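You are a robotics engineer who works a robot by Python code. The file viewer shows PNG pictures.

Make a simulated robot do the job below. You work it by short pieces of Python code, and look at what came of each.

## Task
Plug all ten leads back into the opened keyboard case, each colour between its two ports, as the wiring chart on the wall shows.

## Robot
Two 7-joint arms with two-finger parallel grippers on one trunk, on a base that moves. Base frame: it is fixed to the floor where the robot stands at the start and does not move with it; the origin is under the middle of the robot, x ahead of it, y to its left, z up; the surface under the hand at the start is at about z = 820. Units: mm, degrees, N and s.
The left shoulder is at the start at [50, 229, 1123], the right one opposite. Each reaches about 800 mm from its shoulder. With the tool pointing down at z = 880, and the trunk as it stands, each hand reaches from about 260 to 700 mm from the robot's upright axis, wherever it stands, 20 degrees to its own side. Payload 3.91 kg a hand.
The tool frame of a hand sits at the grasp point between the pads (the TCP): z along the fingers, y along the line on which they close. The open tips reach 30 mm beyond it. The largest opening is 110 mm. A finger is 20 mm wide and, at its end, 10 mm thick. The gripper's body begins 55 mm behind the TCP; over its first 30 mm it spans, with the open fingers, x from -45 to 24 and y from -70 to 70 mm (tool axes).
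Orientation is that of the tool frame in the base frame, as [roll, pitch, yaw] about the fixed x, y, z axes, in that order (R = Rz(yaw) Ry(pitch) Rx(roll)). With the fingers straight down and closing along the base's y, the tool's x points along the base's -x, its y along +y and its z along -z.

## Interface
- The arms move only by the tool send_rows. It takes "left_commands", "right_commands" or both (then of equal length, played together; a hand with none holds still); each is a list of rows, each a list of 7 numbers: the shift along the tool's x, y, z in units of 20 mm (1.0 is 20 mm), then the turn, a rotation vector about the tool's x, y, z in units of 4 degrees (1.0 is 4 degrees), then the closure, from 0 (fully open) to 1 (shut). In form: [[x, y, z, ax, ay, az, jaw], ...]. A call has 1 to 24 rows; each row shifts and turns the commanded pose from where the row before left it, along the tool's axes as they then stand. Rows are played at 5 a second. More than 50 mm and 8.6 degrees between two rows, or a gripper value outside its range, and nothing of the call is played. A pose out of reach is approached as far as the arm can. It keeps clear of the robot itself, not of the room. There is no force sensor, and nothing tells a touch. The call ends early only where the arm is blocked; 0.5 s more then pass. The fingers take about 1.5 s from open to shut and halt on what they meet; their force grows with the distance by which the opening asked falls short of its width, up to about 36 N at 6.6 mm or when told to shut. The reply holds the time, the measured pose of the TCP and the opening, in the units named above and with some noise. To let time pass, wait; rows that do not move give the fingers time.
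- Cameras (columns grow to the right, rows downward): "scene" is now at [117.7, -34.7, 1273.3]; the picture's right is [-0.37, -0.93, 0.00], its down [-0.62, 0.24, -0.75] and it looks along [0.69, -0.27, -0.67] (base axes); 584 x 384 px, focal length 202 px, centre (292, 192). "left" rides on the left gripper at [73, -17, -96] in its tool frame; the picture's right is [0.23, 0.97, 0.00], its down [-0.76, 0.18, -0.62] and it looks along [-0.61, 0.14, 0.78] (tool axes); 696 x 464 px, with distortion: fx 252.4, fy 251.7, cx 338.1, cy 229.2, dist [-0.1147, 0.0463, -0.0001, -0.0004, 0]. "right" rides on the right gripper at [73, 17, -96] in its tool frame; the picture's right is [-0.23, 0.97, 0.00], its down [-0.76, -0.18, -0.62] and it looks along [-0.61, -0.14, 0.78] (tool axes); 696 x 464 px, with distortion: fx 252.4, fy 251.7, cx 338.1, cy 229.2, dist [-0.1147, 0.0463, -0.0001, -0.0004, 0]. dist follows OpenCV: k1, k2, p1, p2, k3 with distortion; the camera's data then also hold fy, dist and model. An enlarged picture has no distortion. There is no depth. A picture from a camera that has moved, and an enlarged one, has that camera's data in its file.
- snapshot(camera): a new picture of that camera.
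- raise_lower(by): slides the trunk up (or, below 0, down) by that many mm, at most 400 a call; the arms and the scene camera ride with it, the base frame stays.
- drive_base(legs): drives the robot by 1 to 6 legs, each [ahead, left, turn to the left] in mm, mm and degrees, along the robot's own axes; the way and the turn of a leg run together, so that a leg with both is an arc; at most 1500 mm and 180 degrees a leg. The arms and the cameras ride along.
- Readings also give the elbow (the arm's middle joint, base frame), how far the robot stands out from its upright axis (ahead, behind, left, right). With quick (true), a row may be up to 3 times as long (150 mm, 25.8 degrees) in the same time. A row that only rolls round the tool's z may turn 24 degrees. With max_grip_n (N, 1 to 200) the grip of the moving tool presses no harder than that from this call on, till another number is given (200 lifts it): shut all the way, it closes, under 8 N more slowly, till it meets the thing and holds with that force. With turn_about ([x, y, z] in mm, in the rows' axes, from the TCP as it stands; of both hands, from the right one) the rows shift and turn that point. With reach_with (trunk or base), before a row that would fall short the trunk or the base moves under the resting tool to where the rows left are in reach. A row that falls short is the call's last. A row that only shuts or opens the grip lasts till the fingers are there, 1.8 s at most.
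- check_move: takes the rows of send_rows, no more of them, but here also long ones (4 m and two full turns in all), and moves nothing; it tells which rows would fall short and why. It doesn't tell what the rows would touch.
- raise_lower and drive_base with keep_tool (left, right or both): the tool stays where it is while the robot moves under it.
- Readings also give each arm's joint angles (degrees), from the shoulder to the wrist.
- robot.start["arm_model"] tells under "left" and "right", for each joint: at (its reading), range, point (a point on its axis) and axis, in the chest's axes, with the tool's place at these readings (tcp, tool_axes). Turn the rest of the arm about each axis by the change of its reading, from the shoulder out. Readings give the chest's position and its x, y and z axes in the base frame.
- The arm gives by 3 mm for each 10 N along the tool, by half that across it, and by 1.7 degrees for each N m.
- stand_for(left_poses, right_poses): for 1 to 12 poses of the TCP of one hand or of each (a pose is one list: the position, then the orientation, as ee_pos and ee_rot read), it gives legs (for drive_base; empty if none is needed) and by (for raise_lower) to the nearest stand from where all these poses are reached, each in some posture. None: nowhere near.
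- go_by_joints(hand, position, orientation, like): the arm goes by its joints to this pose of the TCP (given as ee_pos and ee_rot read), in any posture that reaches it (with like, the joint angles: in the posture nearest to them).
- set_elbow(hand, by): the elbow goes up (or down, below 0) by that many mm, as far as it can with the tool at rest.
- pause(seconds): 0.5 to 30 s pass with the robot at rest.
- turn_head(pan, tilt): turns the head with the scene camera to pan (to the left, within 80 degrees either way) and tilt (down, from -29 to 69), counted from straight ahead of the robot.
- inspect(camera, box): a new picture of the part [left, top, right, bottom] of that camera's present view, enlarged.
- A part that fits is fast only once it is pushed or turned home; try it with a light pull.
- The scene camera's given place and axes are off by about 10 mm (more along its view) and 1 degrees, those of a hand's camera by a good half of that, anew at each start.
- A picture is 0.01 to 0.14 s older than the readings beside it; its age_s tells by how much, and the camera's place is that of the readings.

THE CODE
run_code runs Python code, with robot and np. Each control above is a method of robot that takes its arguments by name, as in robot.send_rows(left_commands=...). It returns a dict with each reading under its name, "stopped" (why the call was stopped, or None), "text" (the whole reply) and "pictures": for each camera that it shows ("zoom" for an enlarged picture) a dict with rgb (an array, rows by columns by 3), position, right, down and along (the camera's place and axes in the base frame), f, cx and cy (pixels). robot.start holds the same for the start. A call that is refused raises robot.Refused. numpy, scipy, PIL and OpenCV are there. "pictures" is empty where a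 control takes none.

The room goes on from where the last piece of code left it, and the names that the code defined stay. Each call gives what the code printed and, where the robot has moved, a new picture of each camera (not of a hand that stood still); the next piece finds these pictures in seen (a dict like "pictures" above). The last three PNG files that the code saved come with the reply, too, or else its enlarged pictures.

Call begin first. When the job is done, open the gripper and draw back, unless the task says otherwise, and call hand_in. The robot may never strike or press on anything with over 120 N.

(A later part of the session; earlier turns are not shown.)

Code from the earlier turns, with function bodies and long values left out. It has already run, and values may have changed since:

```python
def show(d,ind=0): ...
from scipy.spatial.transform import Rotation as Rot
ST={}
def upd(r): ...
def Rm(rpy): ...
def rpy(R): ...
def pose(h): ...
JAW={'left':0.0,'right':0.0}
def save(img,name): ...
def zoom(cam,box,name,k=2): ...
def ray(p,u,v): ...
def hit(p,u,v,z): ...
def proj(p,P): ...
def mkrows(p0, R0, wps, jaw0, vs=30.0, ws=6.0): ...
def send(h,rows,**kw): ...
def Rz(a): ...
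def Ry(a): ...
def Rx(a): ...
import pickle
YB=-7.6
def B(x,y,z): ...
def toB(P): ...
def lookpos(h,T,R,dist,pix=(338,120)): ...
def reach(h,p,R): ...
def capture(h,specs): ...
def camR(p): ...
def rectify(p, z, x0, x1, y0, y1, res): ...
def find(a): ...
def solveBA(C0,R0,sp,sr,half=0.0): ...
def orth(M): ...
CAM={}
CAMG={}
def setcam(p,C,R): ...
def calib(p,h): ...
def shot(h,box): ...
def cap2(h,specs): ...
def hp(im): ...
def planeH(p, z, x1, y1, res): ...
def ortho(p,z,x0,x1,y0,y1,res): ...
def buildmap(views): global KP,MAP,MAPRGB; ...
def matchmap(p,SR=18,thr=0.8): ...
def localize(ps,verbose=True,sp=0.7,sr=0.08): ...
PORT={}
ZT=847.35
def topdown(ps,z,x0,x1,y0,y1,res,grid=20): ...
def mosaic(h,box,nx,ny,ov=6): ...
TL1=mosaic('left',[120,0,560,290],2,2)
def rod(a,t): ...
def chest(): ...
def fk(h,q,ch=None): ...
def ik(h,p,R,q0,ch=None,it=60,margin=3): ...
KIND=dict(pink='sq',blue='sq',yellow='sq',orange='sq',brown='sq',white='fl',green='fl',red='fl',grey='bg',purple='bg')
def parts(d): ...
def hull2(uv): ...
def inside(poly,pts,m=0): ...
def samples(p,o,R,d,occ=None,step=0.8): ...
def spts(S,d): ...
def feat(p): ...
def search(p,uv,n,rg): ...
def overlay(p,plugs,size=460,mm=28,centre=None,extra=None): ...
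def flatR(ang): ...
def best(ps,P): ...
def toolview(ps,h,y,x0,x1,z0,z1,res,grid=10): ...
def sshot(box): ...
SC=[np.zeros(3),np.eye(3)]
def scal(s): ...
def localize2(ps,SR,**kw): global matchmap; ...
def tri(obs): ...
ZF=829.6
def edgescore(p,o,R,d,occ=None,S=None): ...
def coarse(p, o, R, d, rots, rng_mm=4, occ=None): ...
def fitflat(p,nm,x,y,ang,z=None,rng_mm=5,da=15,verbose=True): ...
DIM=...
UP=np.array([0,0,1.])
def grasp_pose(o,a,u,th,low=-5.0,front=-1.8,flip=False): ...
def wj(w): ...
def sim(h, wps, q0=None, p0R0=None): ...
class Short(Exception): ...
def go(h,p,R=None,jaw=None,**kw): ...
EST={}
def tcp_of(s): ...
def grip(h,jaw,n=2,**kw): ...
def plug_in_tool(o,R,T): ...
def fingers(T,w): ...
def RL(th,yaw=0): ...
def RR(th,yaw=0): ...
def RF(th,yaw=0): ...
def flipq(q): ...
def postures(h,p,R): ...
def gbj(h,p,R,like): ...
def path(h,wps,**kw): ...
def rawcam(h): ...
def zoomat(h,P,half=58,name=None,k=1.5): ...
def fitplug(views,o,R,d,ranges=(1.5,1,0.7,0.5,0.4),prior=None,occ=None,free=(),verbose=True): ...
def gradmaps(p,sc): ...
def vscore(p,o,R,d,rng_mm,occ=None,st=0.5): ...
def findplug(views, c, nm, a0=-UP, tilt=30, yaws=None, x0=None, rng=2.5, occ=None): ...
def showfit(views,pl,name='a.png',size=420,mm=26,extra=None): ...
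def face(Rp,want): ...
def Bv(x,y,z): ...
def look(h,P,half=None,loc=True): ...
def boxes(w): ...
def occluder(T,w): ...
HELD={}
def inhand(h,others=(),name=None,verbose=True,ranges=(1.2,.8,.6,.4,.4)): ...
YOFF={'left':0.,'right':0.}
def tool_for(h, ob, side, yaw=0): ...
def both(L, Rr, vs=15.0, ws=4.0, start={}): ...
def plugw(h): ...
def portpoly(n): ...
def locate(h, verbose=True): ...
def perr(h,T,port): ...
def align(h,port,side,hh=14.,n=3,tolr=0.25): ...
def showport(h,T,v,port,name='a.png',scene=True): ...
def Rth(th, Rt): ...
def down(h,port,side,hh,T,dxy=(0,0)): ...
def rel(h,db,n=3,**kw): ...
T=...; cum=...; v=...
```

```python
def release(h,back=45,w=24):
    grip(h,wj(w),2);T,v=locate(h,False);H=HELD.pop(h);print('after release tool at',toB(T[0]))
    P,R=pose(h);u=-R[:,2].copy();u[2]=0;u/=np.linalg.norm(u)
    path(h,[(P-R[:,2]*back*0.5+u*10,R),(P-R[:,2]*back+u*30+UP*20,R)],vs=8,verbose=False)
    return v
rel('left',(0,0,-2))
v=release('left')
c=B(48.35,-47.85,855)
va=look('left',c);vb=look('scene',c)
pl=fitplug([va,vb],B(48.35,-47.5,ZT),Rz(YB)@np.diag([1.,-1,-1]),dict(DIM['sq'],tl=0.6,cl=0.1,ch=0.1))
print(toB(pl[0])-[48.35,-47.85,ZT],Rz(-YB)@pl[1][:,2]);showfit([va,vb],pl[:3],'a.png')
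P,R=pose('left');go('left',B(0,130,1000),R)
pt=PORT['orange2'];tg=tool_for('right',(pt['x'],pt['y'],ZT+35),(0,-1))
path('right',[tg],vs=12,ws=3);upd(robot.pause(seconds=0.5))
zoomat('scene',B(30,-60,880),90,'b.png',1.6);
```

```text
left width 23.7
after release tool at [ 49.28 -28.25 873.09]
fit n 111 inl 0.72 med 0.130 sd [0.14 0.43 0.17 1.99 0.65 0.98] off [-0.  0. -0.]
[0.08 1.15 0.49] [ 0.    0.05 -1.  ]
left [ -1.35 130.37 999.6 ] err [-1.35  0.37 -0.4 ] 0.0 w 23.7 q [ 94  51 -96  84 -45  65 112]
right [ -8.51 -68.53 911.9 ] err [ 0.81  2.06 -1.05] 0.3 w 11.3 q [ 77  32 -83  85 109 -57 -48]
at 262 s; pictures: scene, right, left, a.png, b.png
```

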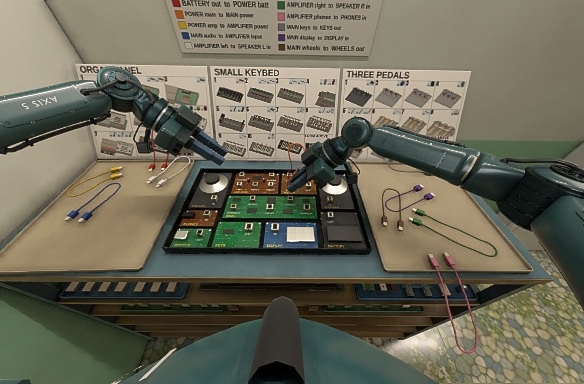

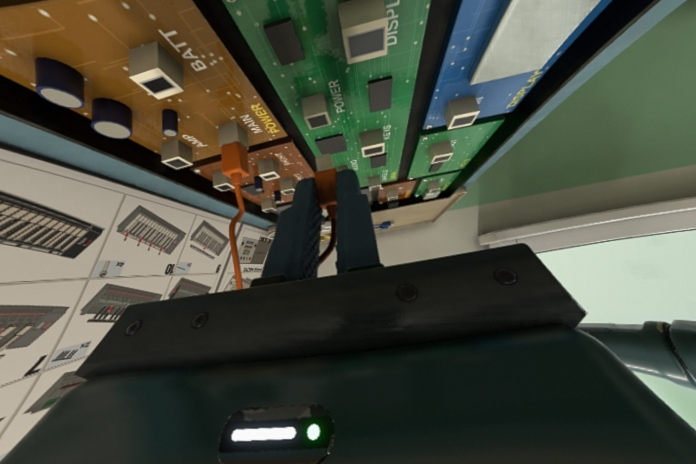

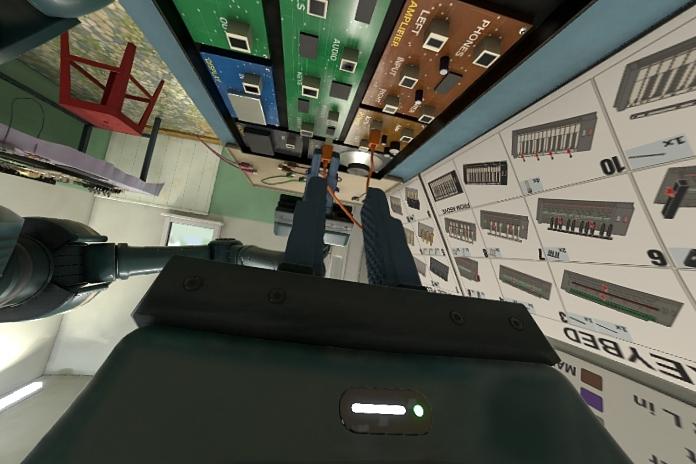

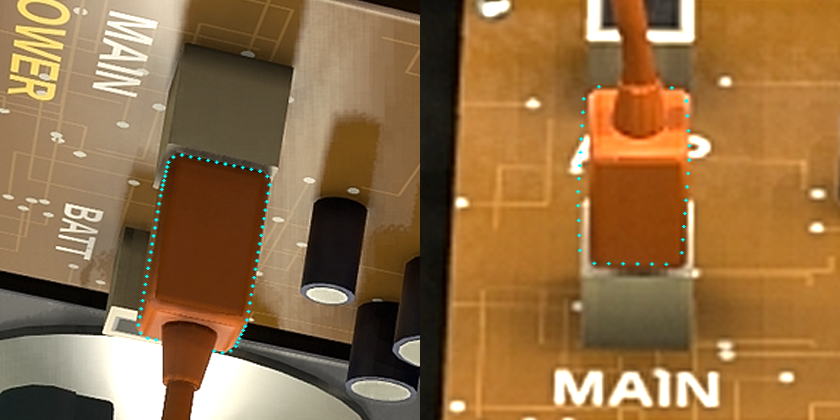

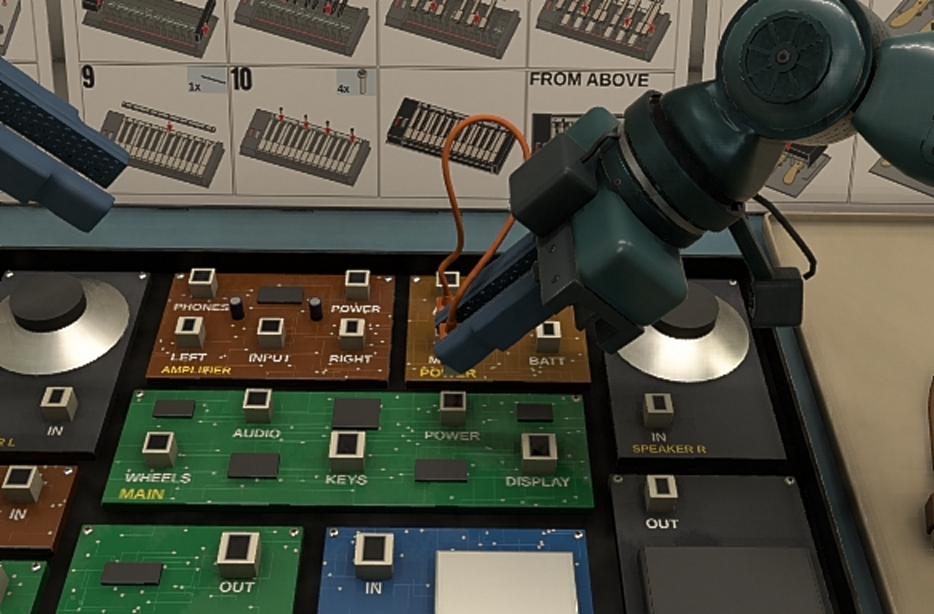

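```python
grip('left',wj(60))
def inhand2(h,others,name='a.png',rng=2.5,verbose=True):
    # own camera fixes the ray, the others the depth along it
    H=HELD[h];d=DIM[KIND[H['nm']]];ot,Rt,vs,q=inhand(h,(),verbose=verbose)
    T,v=locate(h,False);o0=T[0]+T[1]@ot;Rp=T[1]@Rt;dr=o0-v['position'];dr/=np.linalg.norm(dr)
    k=int(np.argmax(np.abs(Rt[1])));occ=occluder(T,d['bx'] if k==0 else d['by'])
    ov=[]
    for c in others:
        x=zoomat(c,o0,49 if c=='scene' else 58)
        if c=='scene':w=sshot([215,160,365,259])
        else:
            u0,v0=proj(rawcam(c),o0)[0];u0=np.clip(u0,150,546);w=shot(c,[u0-150,max(0,v0-150),u0+150,max(0,v0-150)+200])
        setcam(w,x['position'],camR(x))
        if localize([x,w],sp=1,sr=.15,verbose=False) is not None:x['sig']=0.15
        ov.append(x)
    dls=np.arange(-rng,rng+.01,0.25);sc=np.array([[vscore(x,o0+dr*dl,Rp,d,0.25,occ,0.25)[0] for x in ov] for dl in dls])
    dl=dls[sc.sum(1).argmax()];print('depth shift',dl,'per view',dls[sc.argmax(0)],sc.max(0),'loc',[x.get('sig') for x in [v]+ov])
    a0=H['R'][:,2].copy()
    def prior(o,Rp):
        ot,Rt=plug_in_tool(o,Rp,T);n=Rt[:,k]
        return [(ot[1]-YOFF[h])/0.5,n[0]/0.012,n[2]/0.012,np.cross(Rt[:,2],a0)[1]/np.radians(H.get('sth',3))]
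    o,Rp,d,q=fitplug([v]+ov,o0+dr*dl,Rp,d,ranges=(.5,.4,.3,.3),occ=occ,prior=prior,verbose=verbose)
    ot,Rt=plug_in_tool(o,Rp,T);th=np.degrees(np.arctan2(Rt[0,2],Rt[2,2]));print(h,'2-view in hand',ot,'theta %.1f'%th)
    if name:showfit([v]+ov,(o,Rp,d),name,size=420,mm=20)
    return ot,Rth(th,Rt)
r1=inhand2('right',('left','scene'))
```

```text
left width 59.7
fit n 92 inl 0.95 med 0.045 sd [0.16 0.53 0.25 0.81 0.34 0.54] off []
right in hand [ 7.3   0.01 34.91] tip [14.35 -0.01 42.29] theta 43.7 n [ 0. -1. -0.] loc [0.15]
depth shift 0.0 per view [1. 0.] [0.94 0.8 ] loc [0.15, 0.15, 0.15]
fit n 201 inl 0.92 med 0.068 sd [0.07 0.21 0.09 0.75 0.29 0.45] off [ 0.1  -0.01  0.01  0.   -0.    0.  ]
right 2-view in hand [ 7.06 -0.11 35.47] theta 43.3
at 263 s; pictures: scene, left, a.png
```

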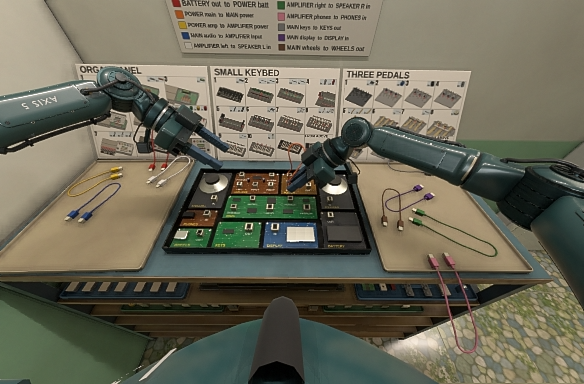

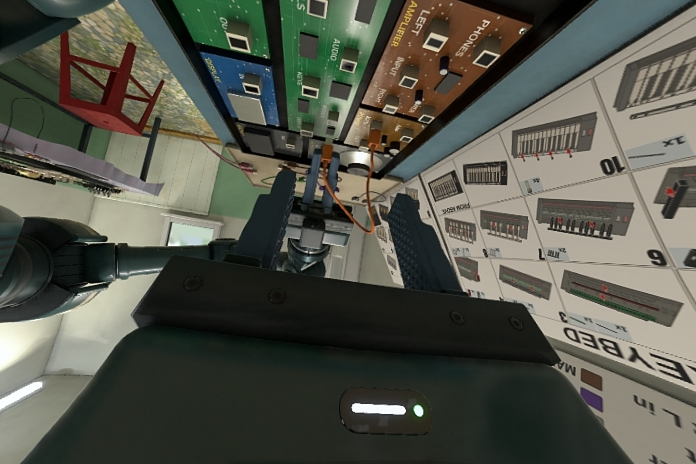

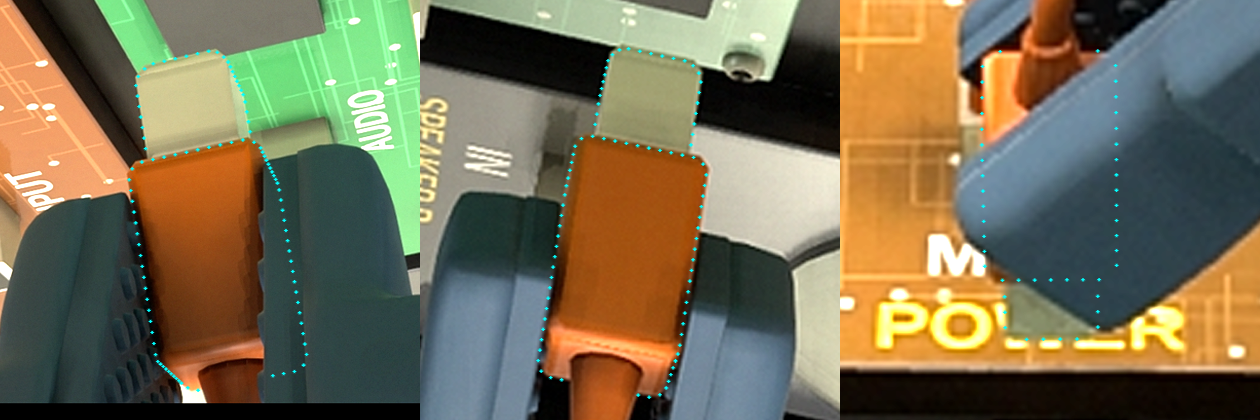

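```python
YOFF['right']=-0.08
HELD['right'].update(o=r1[0],R=r1[1])
def state(h,port,verbose=True,tag=''):
    upd(robot.pause(seconds=0.5));T,v=locate(h,False);H=HELD[h];o=T[0]+T[1]@H['o'];R=T[1]@H['R'];p=PORT[port]
    tip=toB(o+R[:,2]*10.2)[:2]-[p['x'],p['y']];hh=toB(o)[2]-ZT
    if verbose:print('  %s tip (%.2f %.2f) h %.2f tilt (%.1f %.1f)%s'%(tag,*tip,hh,*np.degrees((Rz(-YB)@R)[:2,2]),'' if v['sig']<0.5 else ' UNLOCATED'))
    if v['sig']>0.5:raise Short('camera not located')
    return tip,hh,T,v
def align(h,port,side,hh=13.,n=4,tolr=0.45):
    p=PORT[port];tg=tool_for(h,(p['x'],p['y'],ZT+hh),side)
    for i in range(n+1):
        e,z,T,v=state(h,port,tag='align')
        ea=np.degrees(Rot.from_matrix(tg[1].T@T[1]).magnitude())
        if i==n or(np.linalg.norm(e)<tolr and abs(z-hh)<1.3 and ea<0.7):break
        g=1 if (np.linalg.norm(tg[0]-T[0])>3 or ea>1) else 0.75
        Rg=T[1]@Rot.from_rotvec(Rot.from_matrix(T[1].T@tg[1]).as_rotvec()*(1 if ea>0.5 else 0)).as_matrix()
        tp=HELD[h]['o']+HELD[h]['R'][:,2]*10.2;t0=T[0]+T[1]@tp;t1=tg[0]+tg[1]@tp
        path(h,[(t0+(t1-t0)*g-Rg@tp,Rg,None,2)],vs=8,ws=3,start=T,verbose=False)
    return e,z,T,v
def push(h,port,side,e,z,maxover=9.,pull=True):
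    side=np.array(side,float);cz=z;lat=np.zeros(2);ff=0.
    rel(h,(*(-e*0.8),6.-z));cz=6.
    e,z,T,v=state(h,port,tag='enter')
    if z>8.7:
        rel(h,(0,0,13-cz));raise Short('did not enter')
    cz=max(cz,z-1);zprev=z;done=False
    for i in range(10):
        over=z-cz;dz=-min(3.,max(1.5,z-over*0.5));
        if over-dz>maxover+z and z>0.6:dz=0 if over>maxover else dz
        want=0.33*max(0,over-dz-min(z,-dz)*0.6)
        d=-side*(want-ff);ff=want;c=np.where(np.abs(e)>0.4,-np.sign(e)*0.6,0);lat+=c
        if over>maxover:dz=0
        rel(h,(*(d+c),dz));cz+=dz
        e,z,T,v=state(h,port,tag='push over %.1f'%(z-cz))
        if z<0.9 and zprev-z<0.15 and z-cz>3.5:done=True;break
        zprev=z
    if not done:
        rel(h,(*(side*ff),z-cz));raise Short('not seated')
    zs=z
    rel(h,(*(side*ff-lat*0.5),z-cz+(2.0 if pull else 0)));e,z,T,v=state(h,port,tag='pull')
    if pull:rel(h,(0,0,-2.0))
    if z>zs+0.5:raise Short('came up on pull')
    return T,v
e,z,T,v=align('right','orange2',(0,-1))
showport('right',T,v,'orange2','a.png')
T,v=push('right','orange2',(0,-1),e,z)
showport('right',T,v,'orange2','b.png')
```

```text
align tip (0.06 0.92) h 33.65 tilt (-0.3 -1.1)
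  align tip (-0.02 0.43) h 13.28 tilt (0.1 -0.1)
  enter tip (-0.01 -0.24) h 7.57 tilt (0.2 0.1)
  push over 4.0 tip (-0.02 -0.23) h 6.15 tilt (0.2 0.1)
  push over 5.6 tip (-0.01 -0.21) h 5.13 tilt (0.2 0.3)
  push over 7.4 tip (-0.01 -0.16) h 1.97 tilt (0.2 0.1)
  push over 5.8 tip (-0.01 -0.15) h 0.63 tilt (0.2 0.1)
  push over 5.9 tip (-0.00 -0.13) h 0.17 tilt (0.2 0.2)
  push over 7.0 tip (0.00 -0.11) h 0.13 tilt (0.2 0.1)
  pull tip (-0.02 -0.17) h 0.14 tilt (0.1 -0.3)
at 276 s; pictures: scene, right, a.png, b.png
```

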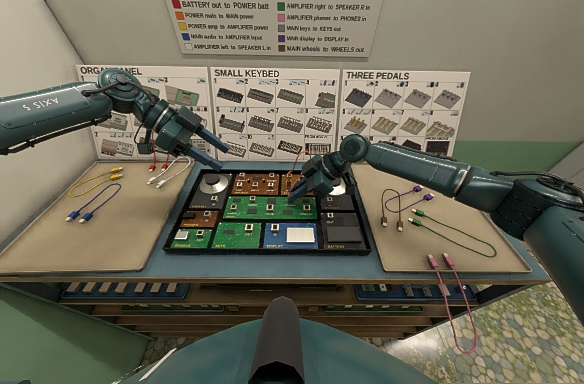

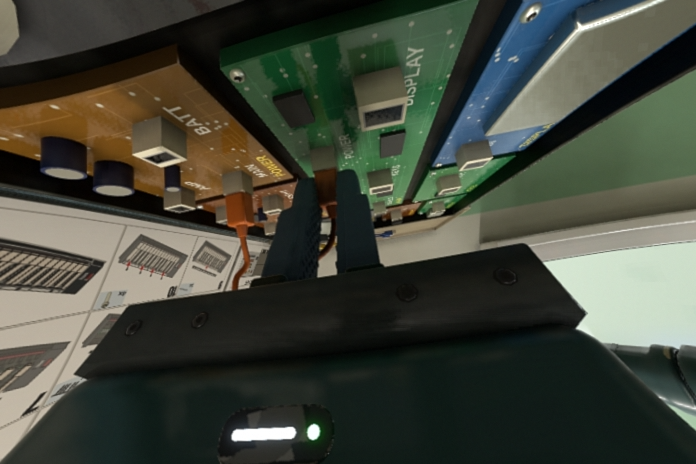

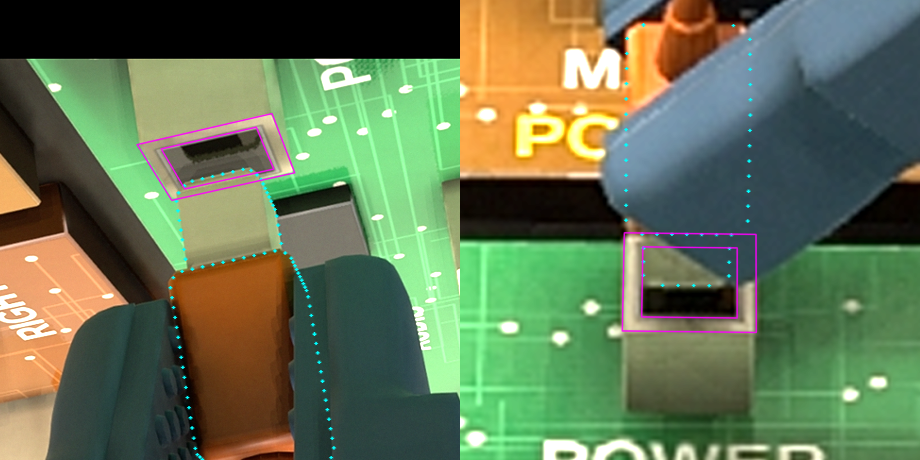

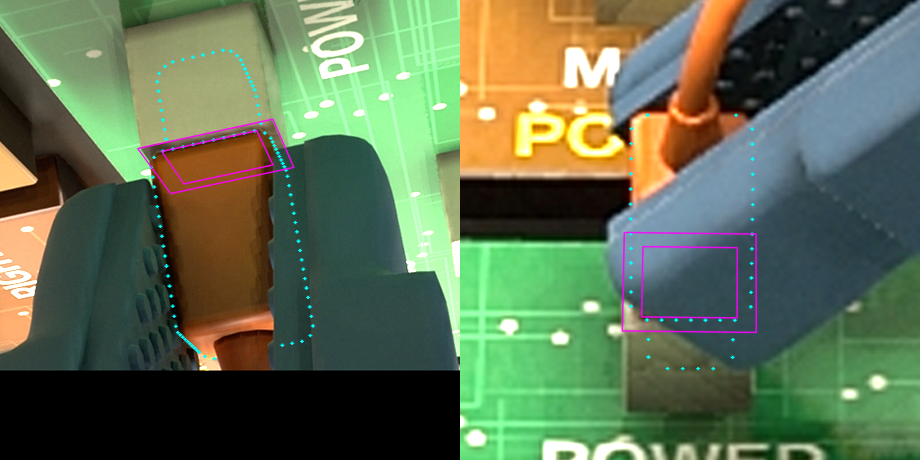

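```python
v=release('right')
P,R=pose('right');go('right',B(-40,-230,1000),R)
a=zoomat('scene',B(30,-40,890),70,'a.png',1.5)
pickle.dump(dict(CAM=CAM,CAMG=CAMG,SC=SC,PORT=PORT,MAP=MAP,KP=KP,DIM=DIM),open('state.pkl','wb'))
```

```text
right width 23.4
after release tool at [ -9.29 -71.11 877.65]
right [ -39.85 -229.08  997.9 ] err [ 0.15  0.92 -2.1 ] 0.1 w 23.4 q [ 81  57 -76  95 121 -71 -57]
at 281 s; pictures: scene, right, a.png
```

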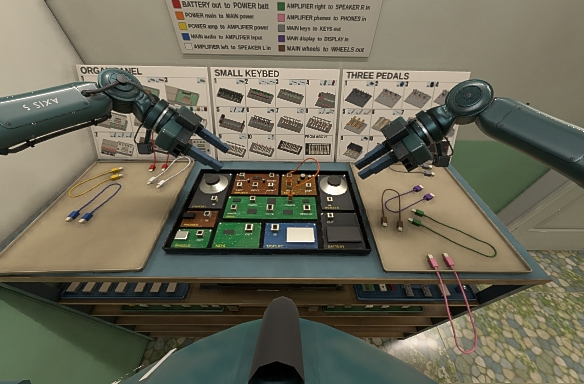

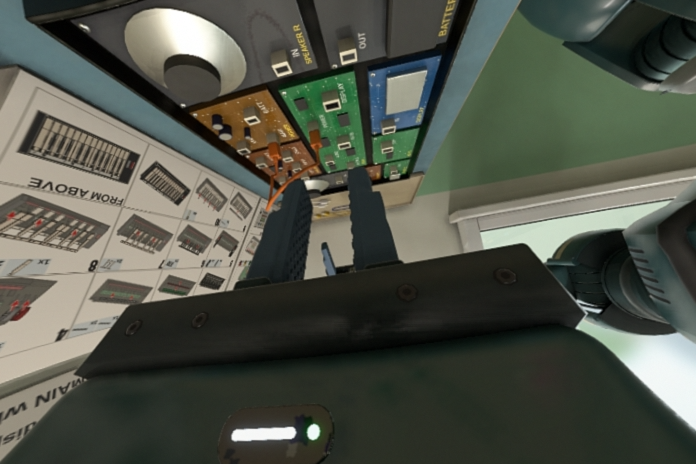

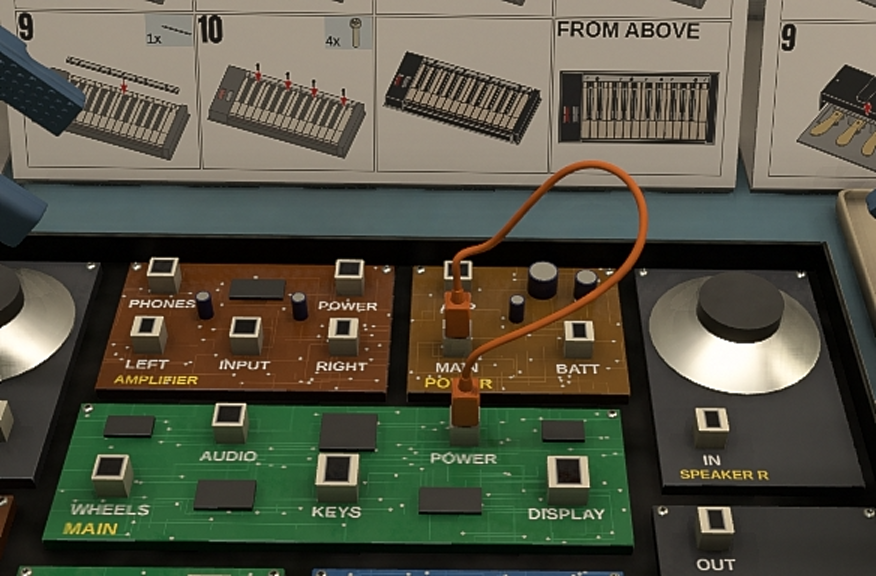

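```python
go('left',B(-90,170,1060),RL(45),jaw=wj(30))
P,R=pose('left')
try: gbj('left',P,R,flipq(ST['left_joint angles']))
except robot.Refused as e: print('refused',e)
o,Rp,d=fitflat(best(TL1,B(93,507,830)),'yellow',93,507,-62,rng_mm=8)
a=Rp[:,2];side_=np.cross(UP,a)
for roll in(15,20,25):
  for fl in(False,True):
    u=np.cos(np.radians(roll))*UP-np.sin(np.radians(roll))*side_
    pg,Rg=grasp_pose(o,a,u,90,low=-3,front=0,flip=fl)
    print(roll,fl,toB(pg),sim('left',[(B(-50,350,1020),RF(10,-60 if not fl else 60)),(pg-Rg[:,2]*50,Rg),(pg,Rg)]))
```

```text
left [ -88.84  168.33 1062.  ] err [ 1.16 -1.67  2.  ] 0.4 w 29.6 q [103  68 -93 104 -46  71 122]
left [ -88.81  167.32 1062.7 ] q [106  67 -96 103 135 -70 -58] None
yellow [ 95.62 506.78 829.35] ang -59.3 score 0.79 inl 0.83
15 False [ 84.51 511.81 855.43] [(array([ 114.,   68., -106.,   90.,  105.,  -88.,  -40.]), 0, array([-353.,  463., 1173.])), (array([  95.,   48., -116.,   39.,  104.,  -65.,  110.]), 0, array([-255.,  400., 1136.])), (array([  85.,   40., -112.,   22.,  110.,  -63.,  101.]), 0, array([-228.,  367., 1097.]))]
15 True [ 84.51 511.81 855.43] [(array([ 118.,   64., -112.,   95.,   92.,  -92.,   89.]), 0, array([-337.,  452., 1191.])), (array([  93.,   48., -110.,   39.,  100.,  -67.,  -69.]), 0, array([-256.,  402., 1130.])), (array([  84.,   40., -107.,   22.,  105.,  -64.,  -78.]), 0, array([-229.,  368., 1094.]))]
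20 False [ 82.58 510.66 854.72] [(array([ 114.,   68., -106.,   90.,  105.,  -88.,  -40.]), 0, array([-353.,  463., 1173.])), (array([  98.,   54., -117.,   51.,   97.,  -59.,  119.]), 0, array([-279.,  421., 1142.])), (array([  88.,   47., -114.,   38.,  102.,  -55.,  112.]), 0, array([-253.,  398., 1111.]))]
20 True [ 82.58 510.66 854.72] [(array([ 118.,   64., -112.,   95.,   92.,  -92.,   89.]), 0, array([-337.,  452., 1191.])), (array([  96.,   54., -113.,   51.,   95.,  -60.,  -61.]), 0, array([-280.,  422., 1137.])), (array([  87.,   48., -111.,   38.,  100.,  -56.,  -68.]), 0, array([-254.,  399., 1107.]))]
25 False [ 80.71 509.55 853.82] [(array([ 114.,   68., -106.,   90.,  105.,  -88.,  -40.]), 0, array([-353.,  463., 1173.])), (array([  99.,   58., -117.,   61.,   89.,  -54.,  127.]), 0, array([-298.,  436., 1143.])), (array([  90.,   52., -115.,   48.,   95.,  -49.,  120.]), 0, array([-270.,  415., 1116.]))]
25 True [ 80.71 509.55 853.82] [(array([ 118.,   64., -112.,   95.,   92.,  -92.,   89.]), 0, array([-337.,  452., 1191.])), (array([  98.,   58., -116.,   61.,   88.,  -54.,  -53.]), 0, array([-298.,  436., 1142.])), (array([  90.,   52., -115.,   48.,   94.,  -49.,  -60.]), 0, array([-271.,  415., 1115.]))]
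at 287 s; pictures: scene, left
```

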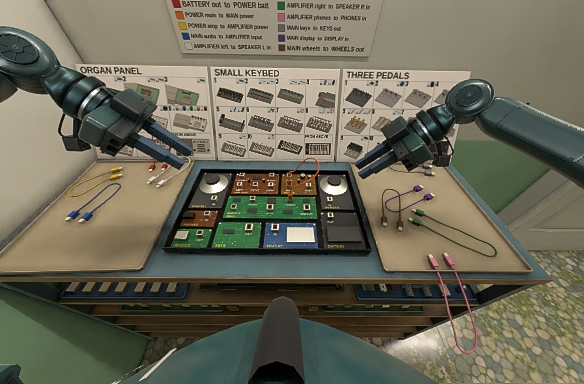

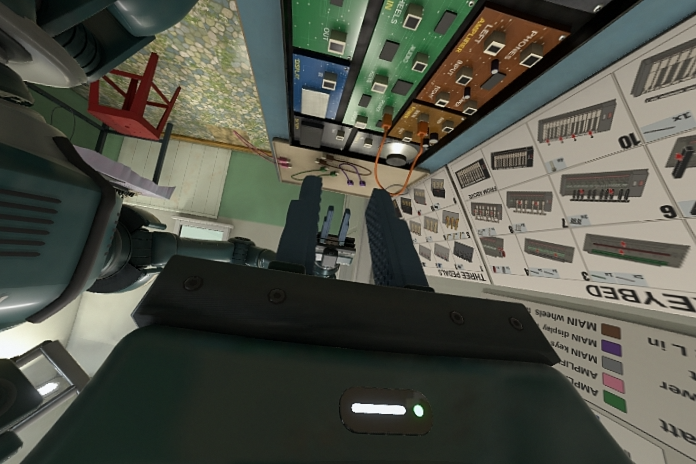

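```python
def heading(Rp):
    zb=Rz(-YB)@Rp[:,2];return np.degrees(np.arctan2(zb[1],zb[0]))
def gp_roll(o,Rp,th,roll,low,front,flip):
    a=Rp[:,2];u=UP-a*a[2];u/=np.linalg.norm(u);sd=np.cross(u,a)
    return grasp_pose(o,a,np.cos(np.radians(roll))*u-np.sin(np.radians(roll))*sd,th,low=low,front=front,flip=flip)
def pick(h,nm,x,y,ang,th=45,roll=0,low=-5.0,front=-2.2,flip=False,via=(),wopen=None,close=True,z=None,rng=8,name='a.png'):
    d=DIM[KIND[nm]];wopen=wopen or d['bx']+11
    o=B(x,y,z or ZF);Rp=flatR(ang);pg,Rg=gp_roll(o,Rp,th,roll,low,front,flip)
    path(h,[(w[0],w[1],wj(40)) for w in via]+[(pg+UP*45-Rg[:,2]*10,Rg,wj(40))],vs=25)
    upd(robot.pause(seconds=0.5))
    s=zoomat(h,o,75);o,Rp,d=fitflat(s,nm,x,y,ang,z=z,rng_mm=rng)
    im1=overlay(s,[(o,Rp,d)],420,35)
    pg,Rg=gp_roll(o,Rp,th,roll,low,front,flip)
    path(h,[(pg+UP*16,Rg,wj(wopen))],vs=15,start=tcp_of(s),verbose=False);upd(robot.pause(seconds=0.5))
    s=zoomat(h,o,60);ob=toB(o);o,Rp,d=fitflat(s,nm,ob[0],ob[1],heading(Rp),z=z,rng_mm=2.5,da=3)
    im2=overlay(s,[(o,Rp,d)],420,28)
    pg,Rg=gp_roll(o,Rp,th,roll,low,front,flip)
    path(h,[(pg,Rg,None,3)],vs=6,start=tcp_of(s));upd(robot.pause(seconds=0.5))
    ot,Rt=plug_in_tool(o,Rp,(pg,Rg));ot[1]=YOFF[h]
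    if close:
        grip(h,1.0);HELD[h]=dict(nm=nm,o=ot,R=Rth(np.degrees(np.arctan2(Rt[0,2],Rt[2,2])),Rt),sth=2)
    s=zoomat(h,o,58);T=tcp_of(s)
    save(np.hstack([im1,im2,overlay(s,[(T[0]+T[1]@ot,T[1]@Rt,d)],420,28)]),name)
    return o,Rp
upd(robot.turn_head(pan=35,tilt=40))
o,Rp=pick('left','yellow',95.6,506.8,-59,th=90,roll=15,low=-1.2,front=0,flip=True,via=[(B(-50,350,1020),RF(10,60))],wopen=22,rng=4)
```

```text
left [ 80.02 510.27 910.3 ] err [-1.82  0.07 -1.78] 0.6 w 39.6 q [  89   45 -102   31   97  -69  -74]
yellow [ 94.3  505.37 829.34] ang -59.7 score 0.84 inl 0.94
yellow [ 94.53 506.82 829.34] ang -58.9 score 0.67 inl 0.85
left [ 83.98 512.31 857.9 ] err [1.01 0.76 0.74] 0.4 w 21.4 q [ 82  40 -97  21  96 -65 -78]
left width 11.9
at 303 s; pictures: scene, left, a.png
```

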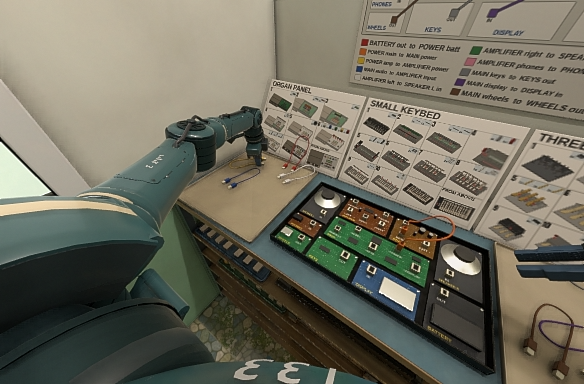

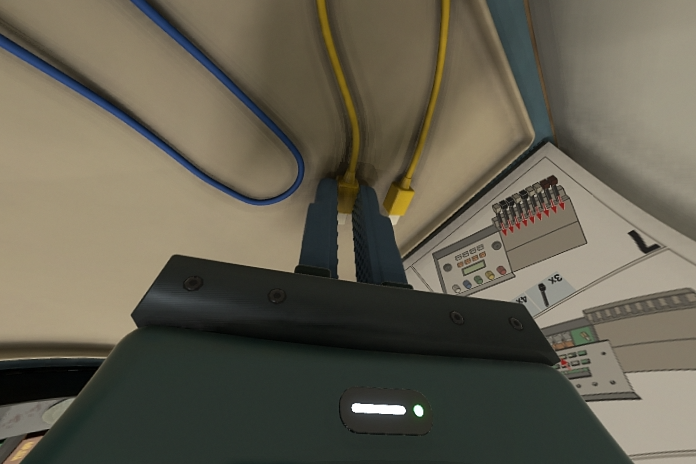

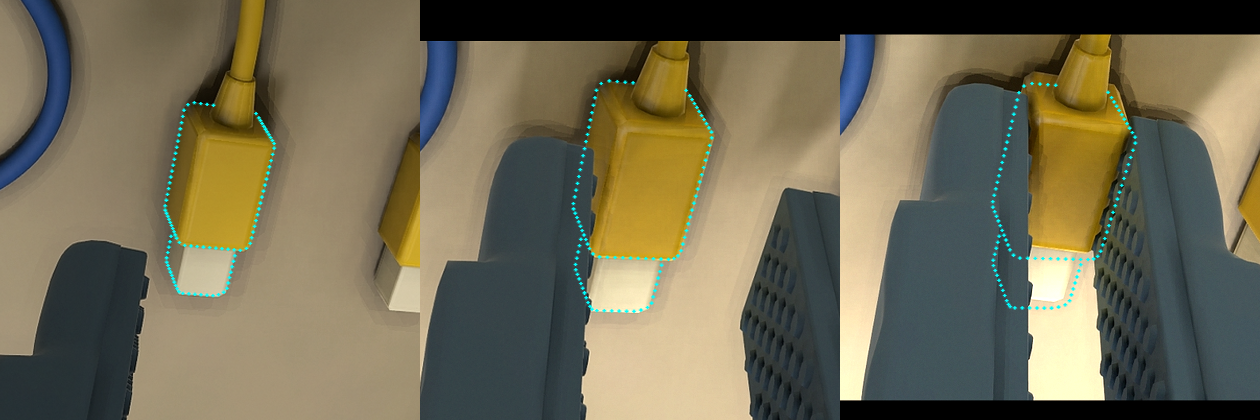

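```python
P,R=EST['left']
path('left',[(P-R[:,2]*40,R)],vs=10,start=EST['left'])
HELD['left']['sth']=6
ot,Rt,vs,q=inhand('left',(),'b.png',ranges=(2,1.5,1,.7,.5,.4));HELD['left'].update(o=ot,R=Rth(np.degrees(np.arctan2(Rt[0,2],Rt[2,2])),Rt))
def tool_flat(h,x,y,ang,dz=0):
    H=HELD[h];d=DIM[KIND[H['nm']]];cands=[flatR(ang)@Rz(a) for a in(0,90,180,270)]
    R=min([c@H['R'].T for c in cands],key=lambda R:R[2,2])
    return B(x,y,ZF+dz)-R@H['o'],R
wps=[(B(20,450,1020),R),tool_flat('left',-110,370,-15,220)]
print(sim('left',wps));path('left',wps,vs=20,ws=5)
upd(robot.pause(seconds=1));zoomat('scene',pose('left')[0]-UP*120,90,'a.png',1.3);
```

```text
left [ 74.82 507.65 898.  ] err [0.71 1.45 2.21] 0.2 w 11.9 q [ 87  48 -98  36  92 -69 -70]
fit n 69 inl 0.95 med 0.095 sd [0.39 0.25 0.55 1.45 0.82 0.72] off []
left in hand [-9.97 -0.28 31.05] tip [-20.16  -0.24  30.67] theta -92.1 n [0.   1.   0.01] loc [None]
[(array([105.,  63., -99.,  71.,  86., -85., -51.]), 0, array([-320.,  448., 1169.])), (array([ 115.,   73.,  -95.,   97.,  100., -110.,   10.]), 0, array([-378.,  473., 1175.]))]
left [-117.12  369.66 1079.5 ] err [ 1.32 -2.89 -1.5 ] 0.1 w 11.9 q [ 119   73  -99   97  101 -109   10]
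at 310 s; pictures: scene, left, b.png, a.png
```

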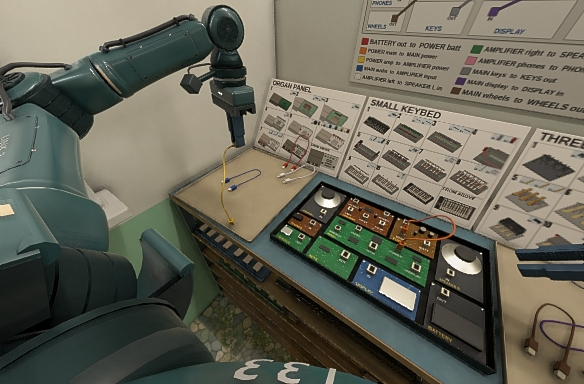

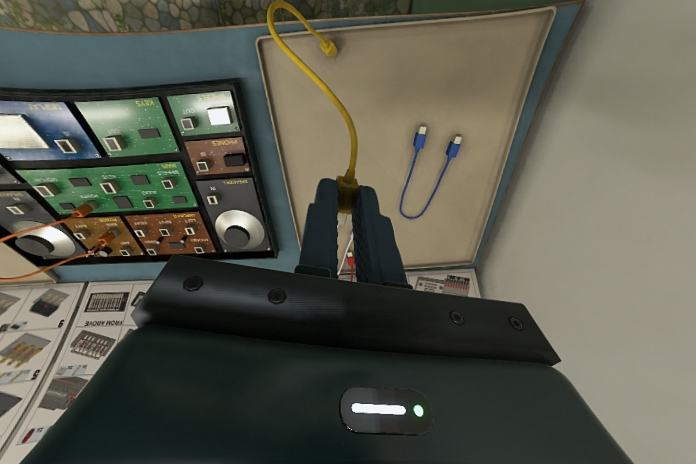

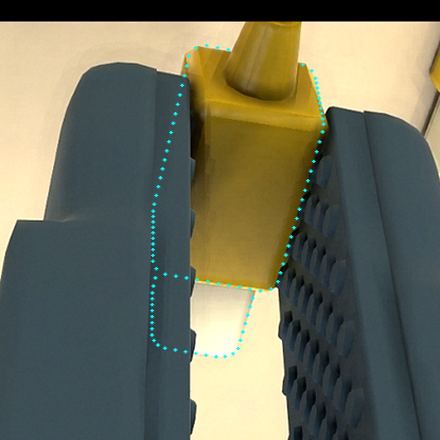

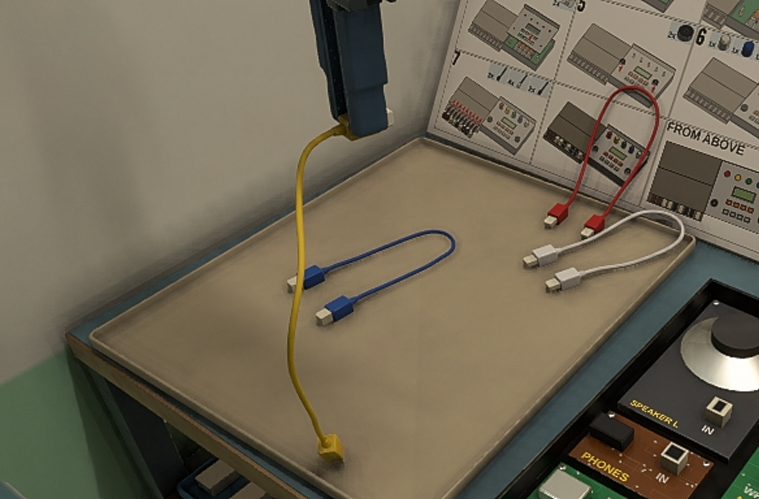

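```python
def place(h,x,y,ang,via=()):
    wps=list(via)+[tool_flat(h,x,y,ang,20)];path(h,wps,vs=15,ws=5);upd(robot.pause(seconds=0.5))
    T=tcp_of(zoomat(h,B(x,y,850),58))
    path(h,[(*tool_flat(h,x,y,ang,0.6),None,3)],vs=5,start=T)
    nm=HELD.pop(h)['nm'];grip(h,wj(DIM[KIND[nm]]['bx']+12))
    P,R=EST[h];path(h,[(P+UP*50,R)],vs=12,start=EST[h],verbose=False)
place('left',-15,405,-15,via=[tool_flat('left',-70,400,-15,150),tool_flat('left',-30,405,-15,70)])
zoomat('scene',B(-60,400,840),80,'b.png',1.3)
o,Rp=pick('left','yellow',-15,405,-15,th=43,close=False)
```

```text
left [-24.81 408.21 880.3 ] err [-1.37  0.65 -0.7 ] 0.3 w 11.9 q [  94   61 -108   74   96  -79   -3]
left [-23.67 407.25 862.2 ] err [-0.23 -0.31  0.6 ] 0.3 w 11.9 q [  92   60 -108   72   96  -77   -4]
left width 25.1
Traceback (most recent call last):
  File "code63", line 10, in <module>
    o,Rp=pick('left','yellow',-15,405,-15,th=43,close=False)
         ~~~~^^^^^^^^^^^^^^^^^^^^^^^^^^^^^^^^^^^^^^^^^^^^^^^
  File "code61", line 10, in pick
    path(h,[(w[0],w[1],wj(40)) for w in via]+[(pg+UP*45-Rg[:,2]*10,Rg,wj(40))],vs=25)
    ~~~~^^^^^^^^^^^^^^^^^^^^^^^^^^^^^^^^^^^^^^^^^^^^^^^^^^^^^^^^^^^^^^^^^^^^^^^^^^^^^
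  File "code40", line 12, in path
    return _path(h,wps,**kw)
  File "code32", line 15, in path
    if not t.startswith('every'):raise Short(t)
                                 ^^^^^^^^^^^^^^
Short: left hand would fall short: row 24 (row 24: joint 7 at its end (1 is at the shoulder); short by 1.0 mm and 5.0 degrees; another posture of the arm reaches the last pose; with reach_with the robot looks for a place from which the rows are in reach)
at 317 s; pictures: scene, left, b.png
```

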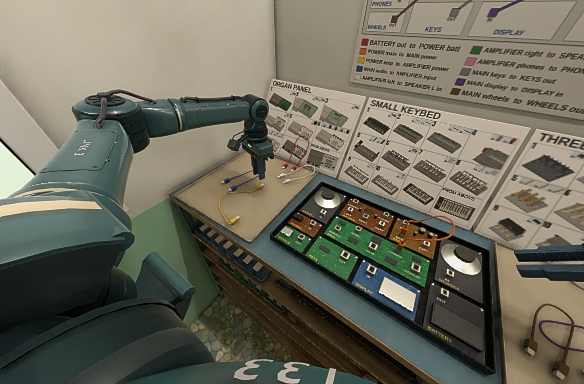

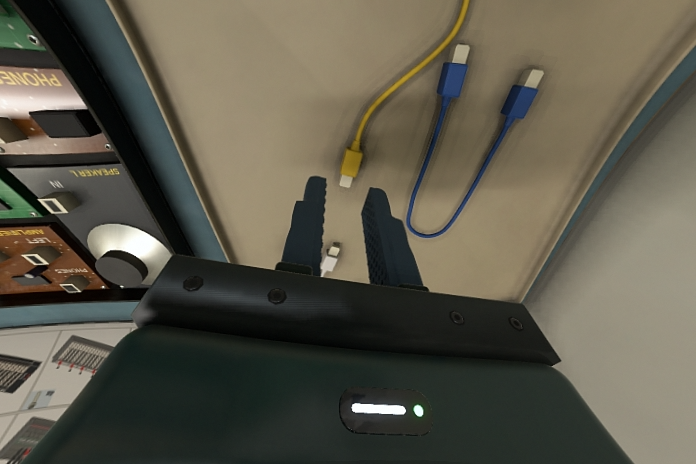

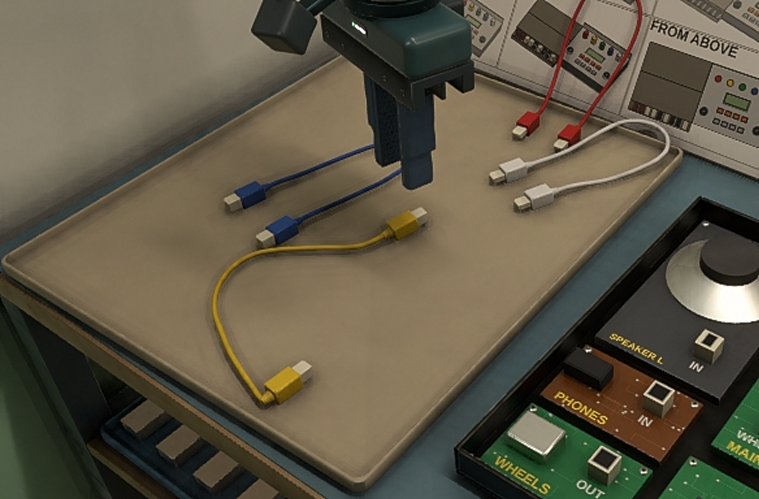

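```python
pg,Rg=gp_roll(B(-15,405,ZF),flatR(-15),43,0,-5,-2.2,False)
via=[(B(-40,390,950),RF(0,-100)),(B(-40,390,950),RF(0,-170))]
print(sim('left',via+[(pg+UP*45,Rg),(pg,Rg),(pg+UP*200,Rg)]))
print(postures('left',pg,Rg))
```

```text
[(array([ 101.,   66., -103.,   83.,   95.,  -87.,  -83.]), 0, array([-333.,  457., 1151.])), (array([ 100.,   66., -102.,   83.,   94.,  -88., -153.]), 0, array([-333.,  457., 1150.])), (array([ -34.,  125.,  -16.,  103.,   79.,   14., -147.]), np.float64(8.7), array([-364.,  439., 1263.])), (array([ -43.,  116.,   -5.,   99.,   83.,    9., -159.]), 0, array([-371.,  462., 1212.])), (array([-12., 143., -27., 105.,  38.,  22., -92.]), 0, array([-408.,  377., 1361.]))]
[(array([ 71.,  87., -98.,  99., -91.,  17.,  -6.]), 0, array([-444.,  490., 1115.])), (array([ 110.,   86., -140.,   97.,  107.,  -13.,  159.]), np.float64(7.4), array([-436.,  490., 1128.])), (array([  81.,   87., -108.,   99.,  -91.,   16.,   -5.]), 0, array([-443.,  490., 1118.]))]
at 317 s; pictures: none, as the robot has not moved
```

```python
QN=[85,70,-90,100,-90,40,0]
go('left',B(-60,260,1050),RF(0,-60))
gbj('left',B(0,260,1000),Rg,QN)
o,Rp=pick('left','yellow',-15,405,-15,th=43)
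```

```text
left [ -60.13  258.62 1051.4 ] err [-0.13 -1.38  1.4 ] 0.2 w 25.1 q [113  57 -99  96 103 -98 -21]
left [  0.02 259.99 999.7 ] q [  94   75  -94  116 -114   48   35] None
left [-51.09 413.17 903.2 ] err [-0.12 -1.47  0.04] 0.4 w 39.9 q [ 82  92 -99 105 -90  26  -5]
yellow [-16.67 410.67 829.34] ang -17.4 score 0.89 inl 0.91
yellow [-16.34 410.96 829.36] ang -18.3 score 0.84 inl 0.80
left [-43.87 421.8  852.3 ] err [0.88 1.44 1.21] 0.4 w 23.8 q [  76   88 -102   97  -74   18  -24]
left width 11.7
at 331 s; pictures: scene, left, a.png
```

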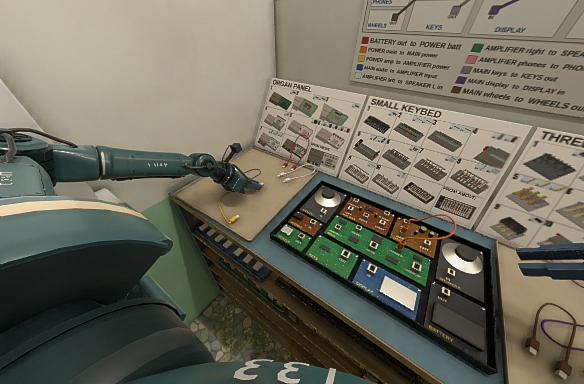

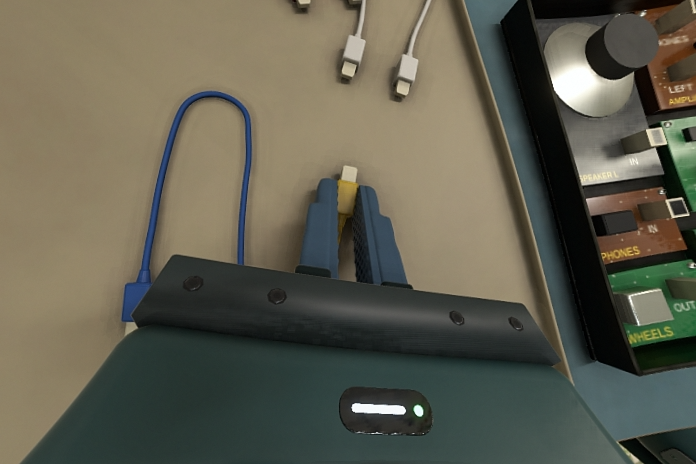

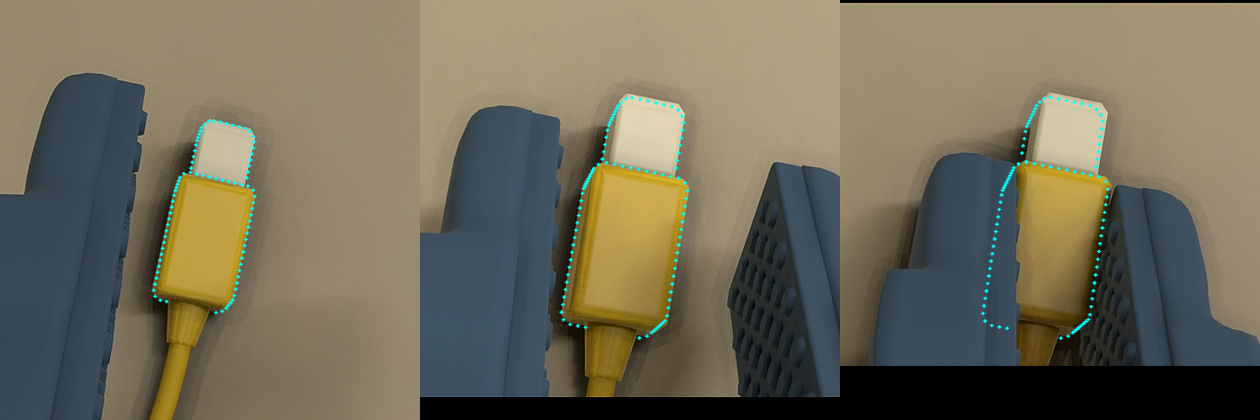

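```python
P,R=EST['left']
path('left',[(P+UP*40,R)],vs=10,start=EST['left'])
def remeasure(h,name=None):
    ot,Rt,vs,q=inhand(h,(),name);HELD[h].update(o=ot,R=Rth(np.degrees(np.arctan2(Rt[0,2],Rt[2,2])),Rt))
remeasure('left')
wps=[(B(-70,370,1000),RF(-30,160)),(B(-110,300,1120),RF(0,170)),(B(-110,180,1150),RF(10,220)),(B(-120,40,1140),RL(43,-10))]
print(sim('left',wps));path('left',wps,vs=20,ws=5)
upd(robot.turn_head(pan=5,tilt=40));upd(robot.pause(seconds=3))
b=zoomat('scene',pose('left')[0]-UP*110,90,'a.png',1.4)
```

```text
left [-45.55 420.77 891.6 ] err [-0.79  0.41  0.51] 0.2 w 11.7 q [ 79  91 -98 100 -79  25 -19]
fit n 84 inl 0.90 med 0.104 sd [0.18 0.21 0.68 0.8  1.07 0.39] off []
left in hand [ 5.5  -0.31 35.56] tip [12.89 -0.22 42.59] theta 46.4 n [ 0.01 -1.    0.01] loc [None]
[(array([ 92.,  88., -84., 109., -88.,  67.,   1.]), 0, array([-445.,  489., 1127.])), (array([ 146.,   60., -129.,   99.,  -63.,   98.,   22.]), 0, array([-371.,  440., 1259.])), (array([ 146.,   41., -130.,   94.,  -41.,   93.,   79.]), 0, array([-330.,  374., 1318.])), (array([ 141.,   42., -128.,  104.,  -16.,   60.,  114.]), 0, array([-314.,  375., 1304.]))]
left [-118.89   40.43 1141.5 ] err [1.11 0.43 1.5 ] 0.4 w 11.7 q [ 120   48 -100  103  -36   68  130]
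at 346 s; pictures: scene, left, a.png
```

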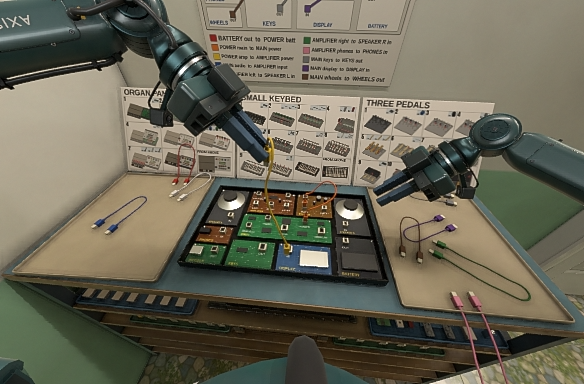

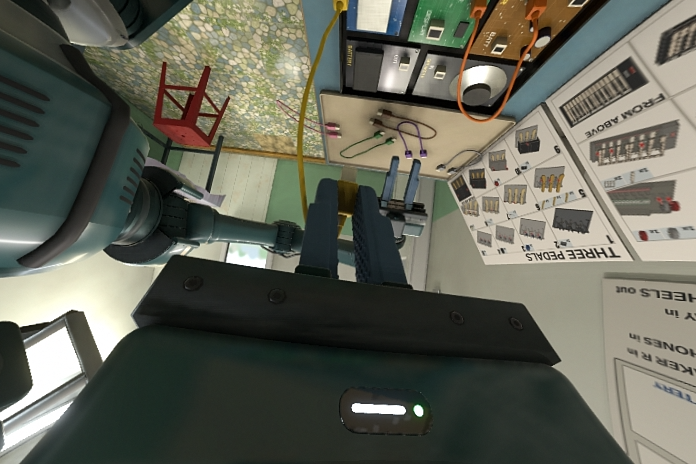

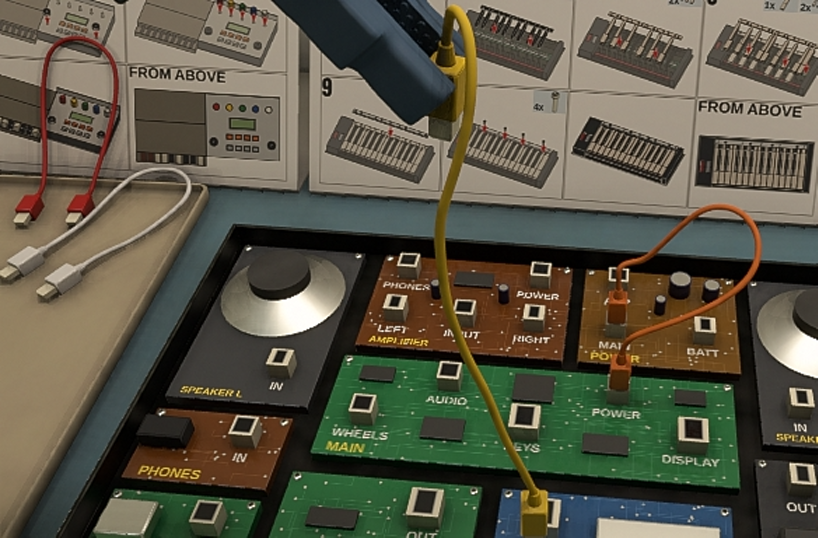

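```python
def clickpos(obs):
    X_,e_=tri(obs);print('plug at',toB(X_),np.round(e_,1));return X_
def view_dangling(h,nm,c,side,th=38,tilt=20,a0=-UP,off=55):
    u=Bv(*side,0);u/=np.linalg.norm(u)
    pg,Rg=grasp_pose(c-UP*10,-UP,u,th,low=-8,front=-2.5)
    go(h,pg+u*off+UP*15,Rg,jaw=wj(45),vs=25);upd(robot.pause(seconds=1.5))
    va=look(h,c,70);vb=look('scene',c)
    return va,vb
def fit_dangling(h,nm,va,vb,c,tilt=20,rng=4,a0=-UP):
    pl=findplug([va,vb],c,nm,a0,tilt,rng=rng);showfit([va,vb],pl,size=380,mm=30);return pl
lp=calib(seen['left'],'left')
c=clickpos([(b,533/1.4,512/1.4),(lp,341,2)])
va,vb=view_dangling('right','yellow',c,(0,-1))
pl=fit_dangling('right','yellow',va,vb,c,rng=6)
```

```text
plug at [-155.32  -15.02  921.8 ] [1.2 1.2]
right [-157.44  -87.29  960.  ] err [-2.12  0.08  1.92] 0.4 w 44.6 q [ 82  47 -84 123  96 -56 -17]
fit n 179 inl 0.87 med 0.082 sd [0.07 0.23 0.13 0.73 0.3  0.59] off [0.02 0.   0.01]
yellow o [-154.2   -14.89  906.68] axis [-0.01 -0.02 -1.  ] x [ 1.    0.1  -0.01] score 0.96
at 350 s; pictures: scene, right, a.png
```

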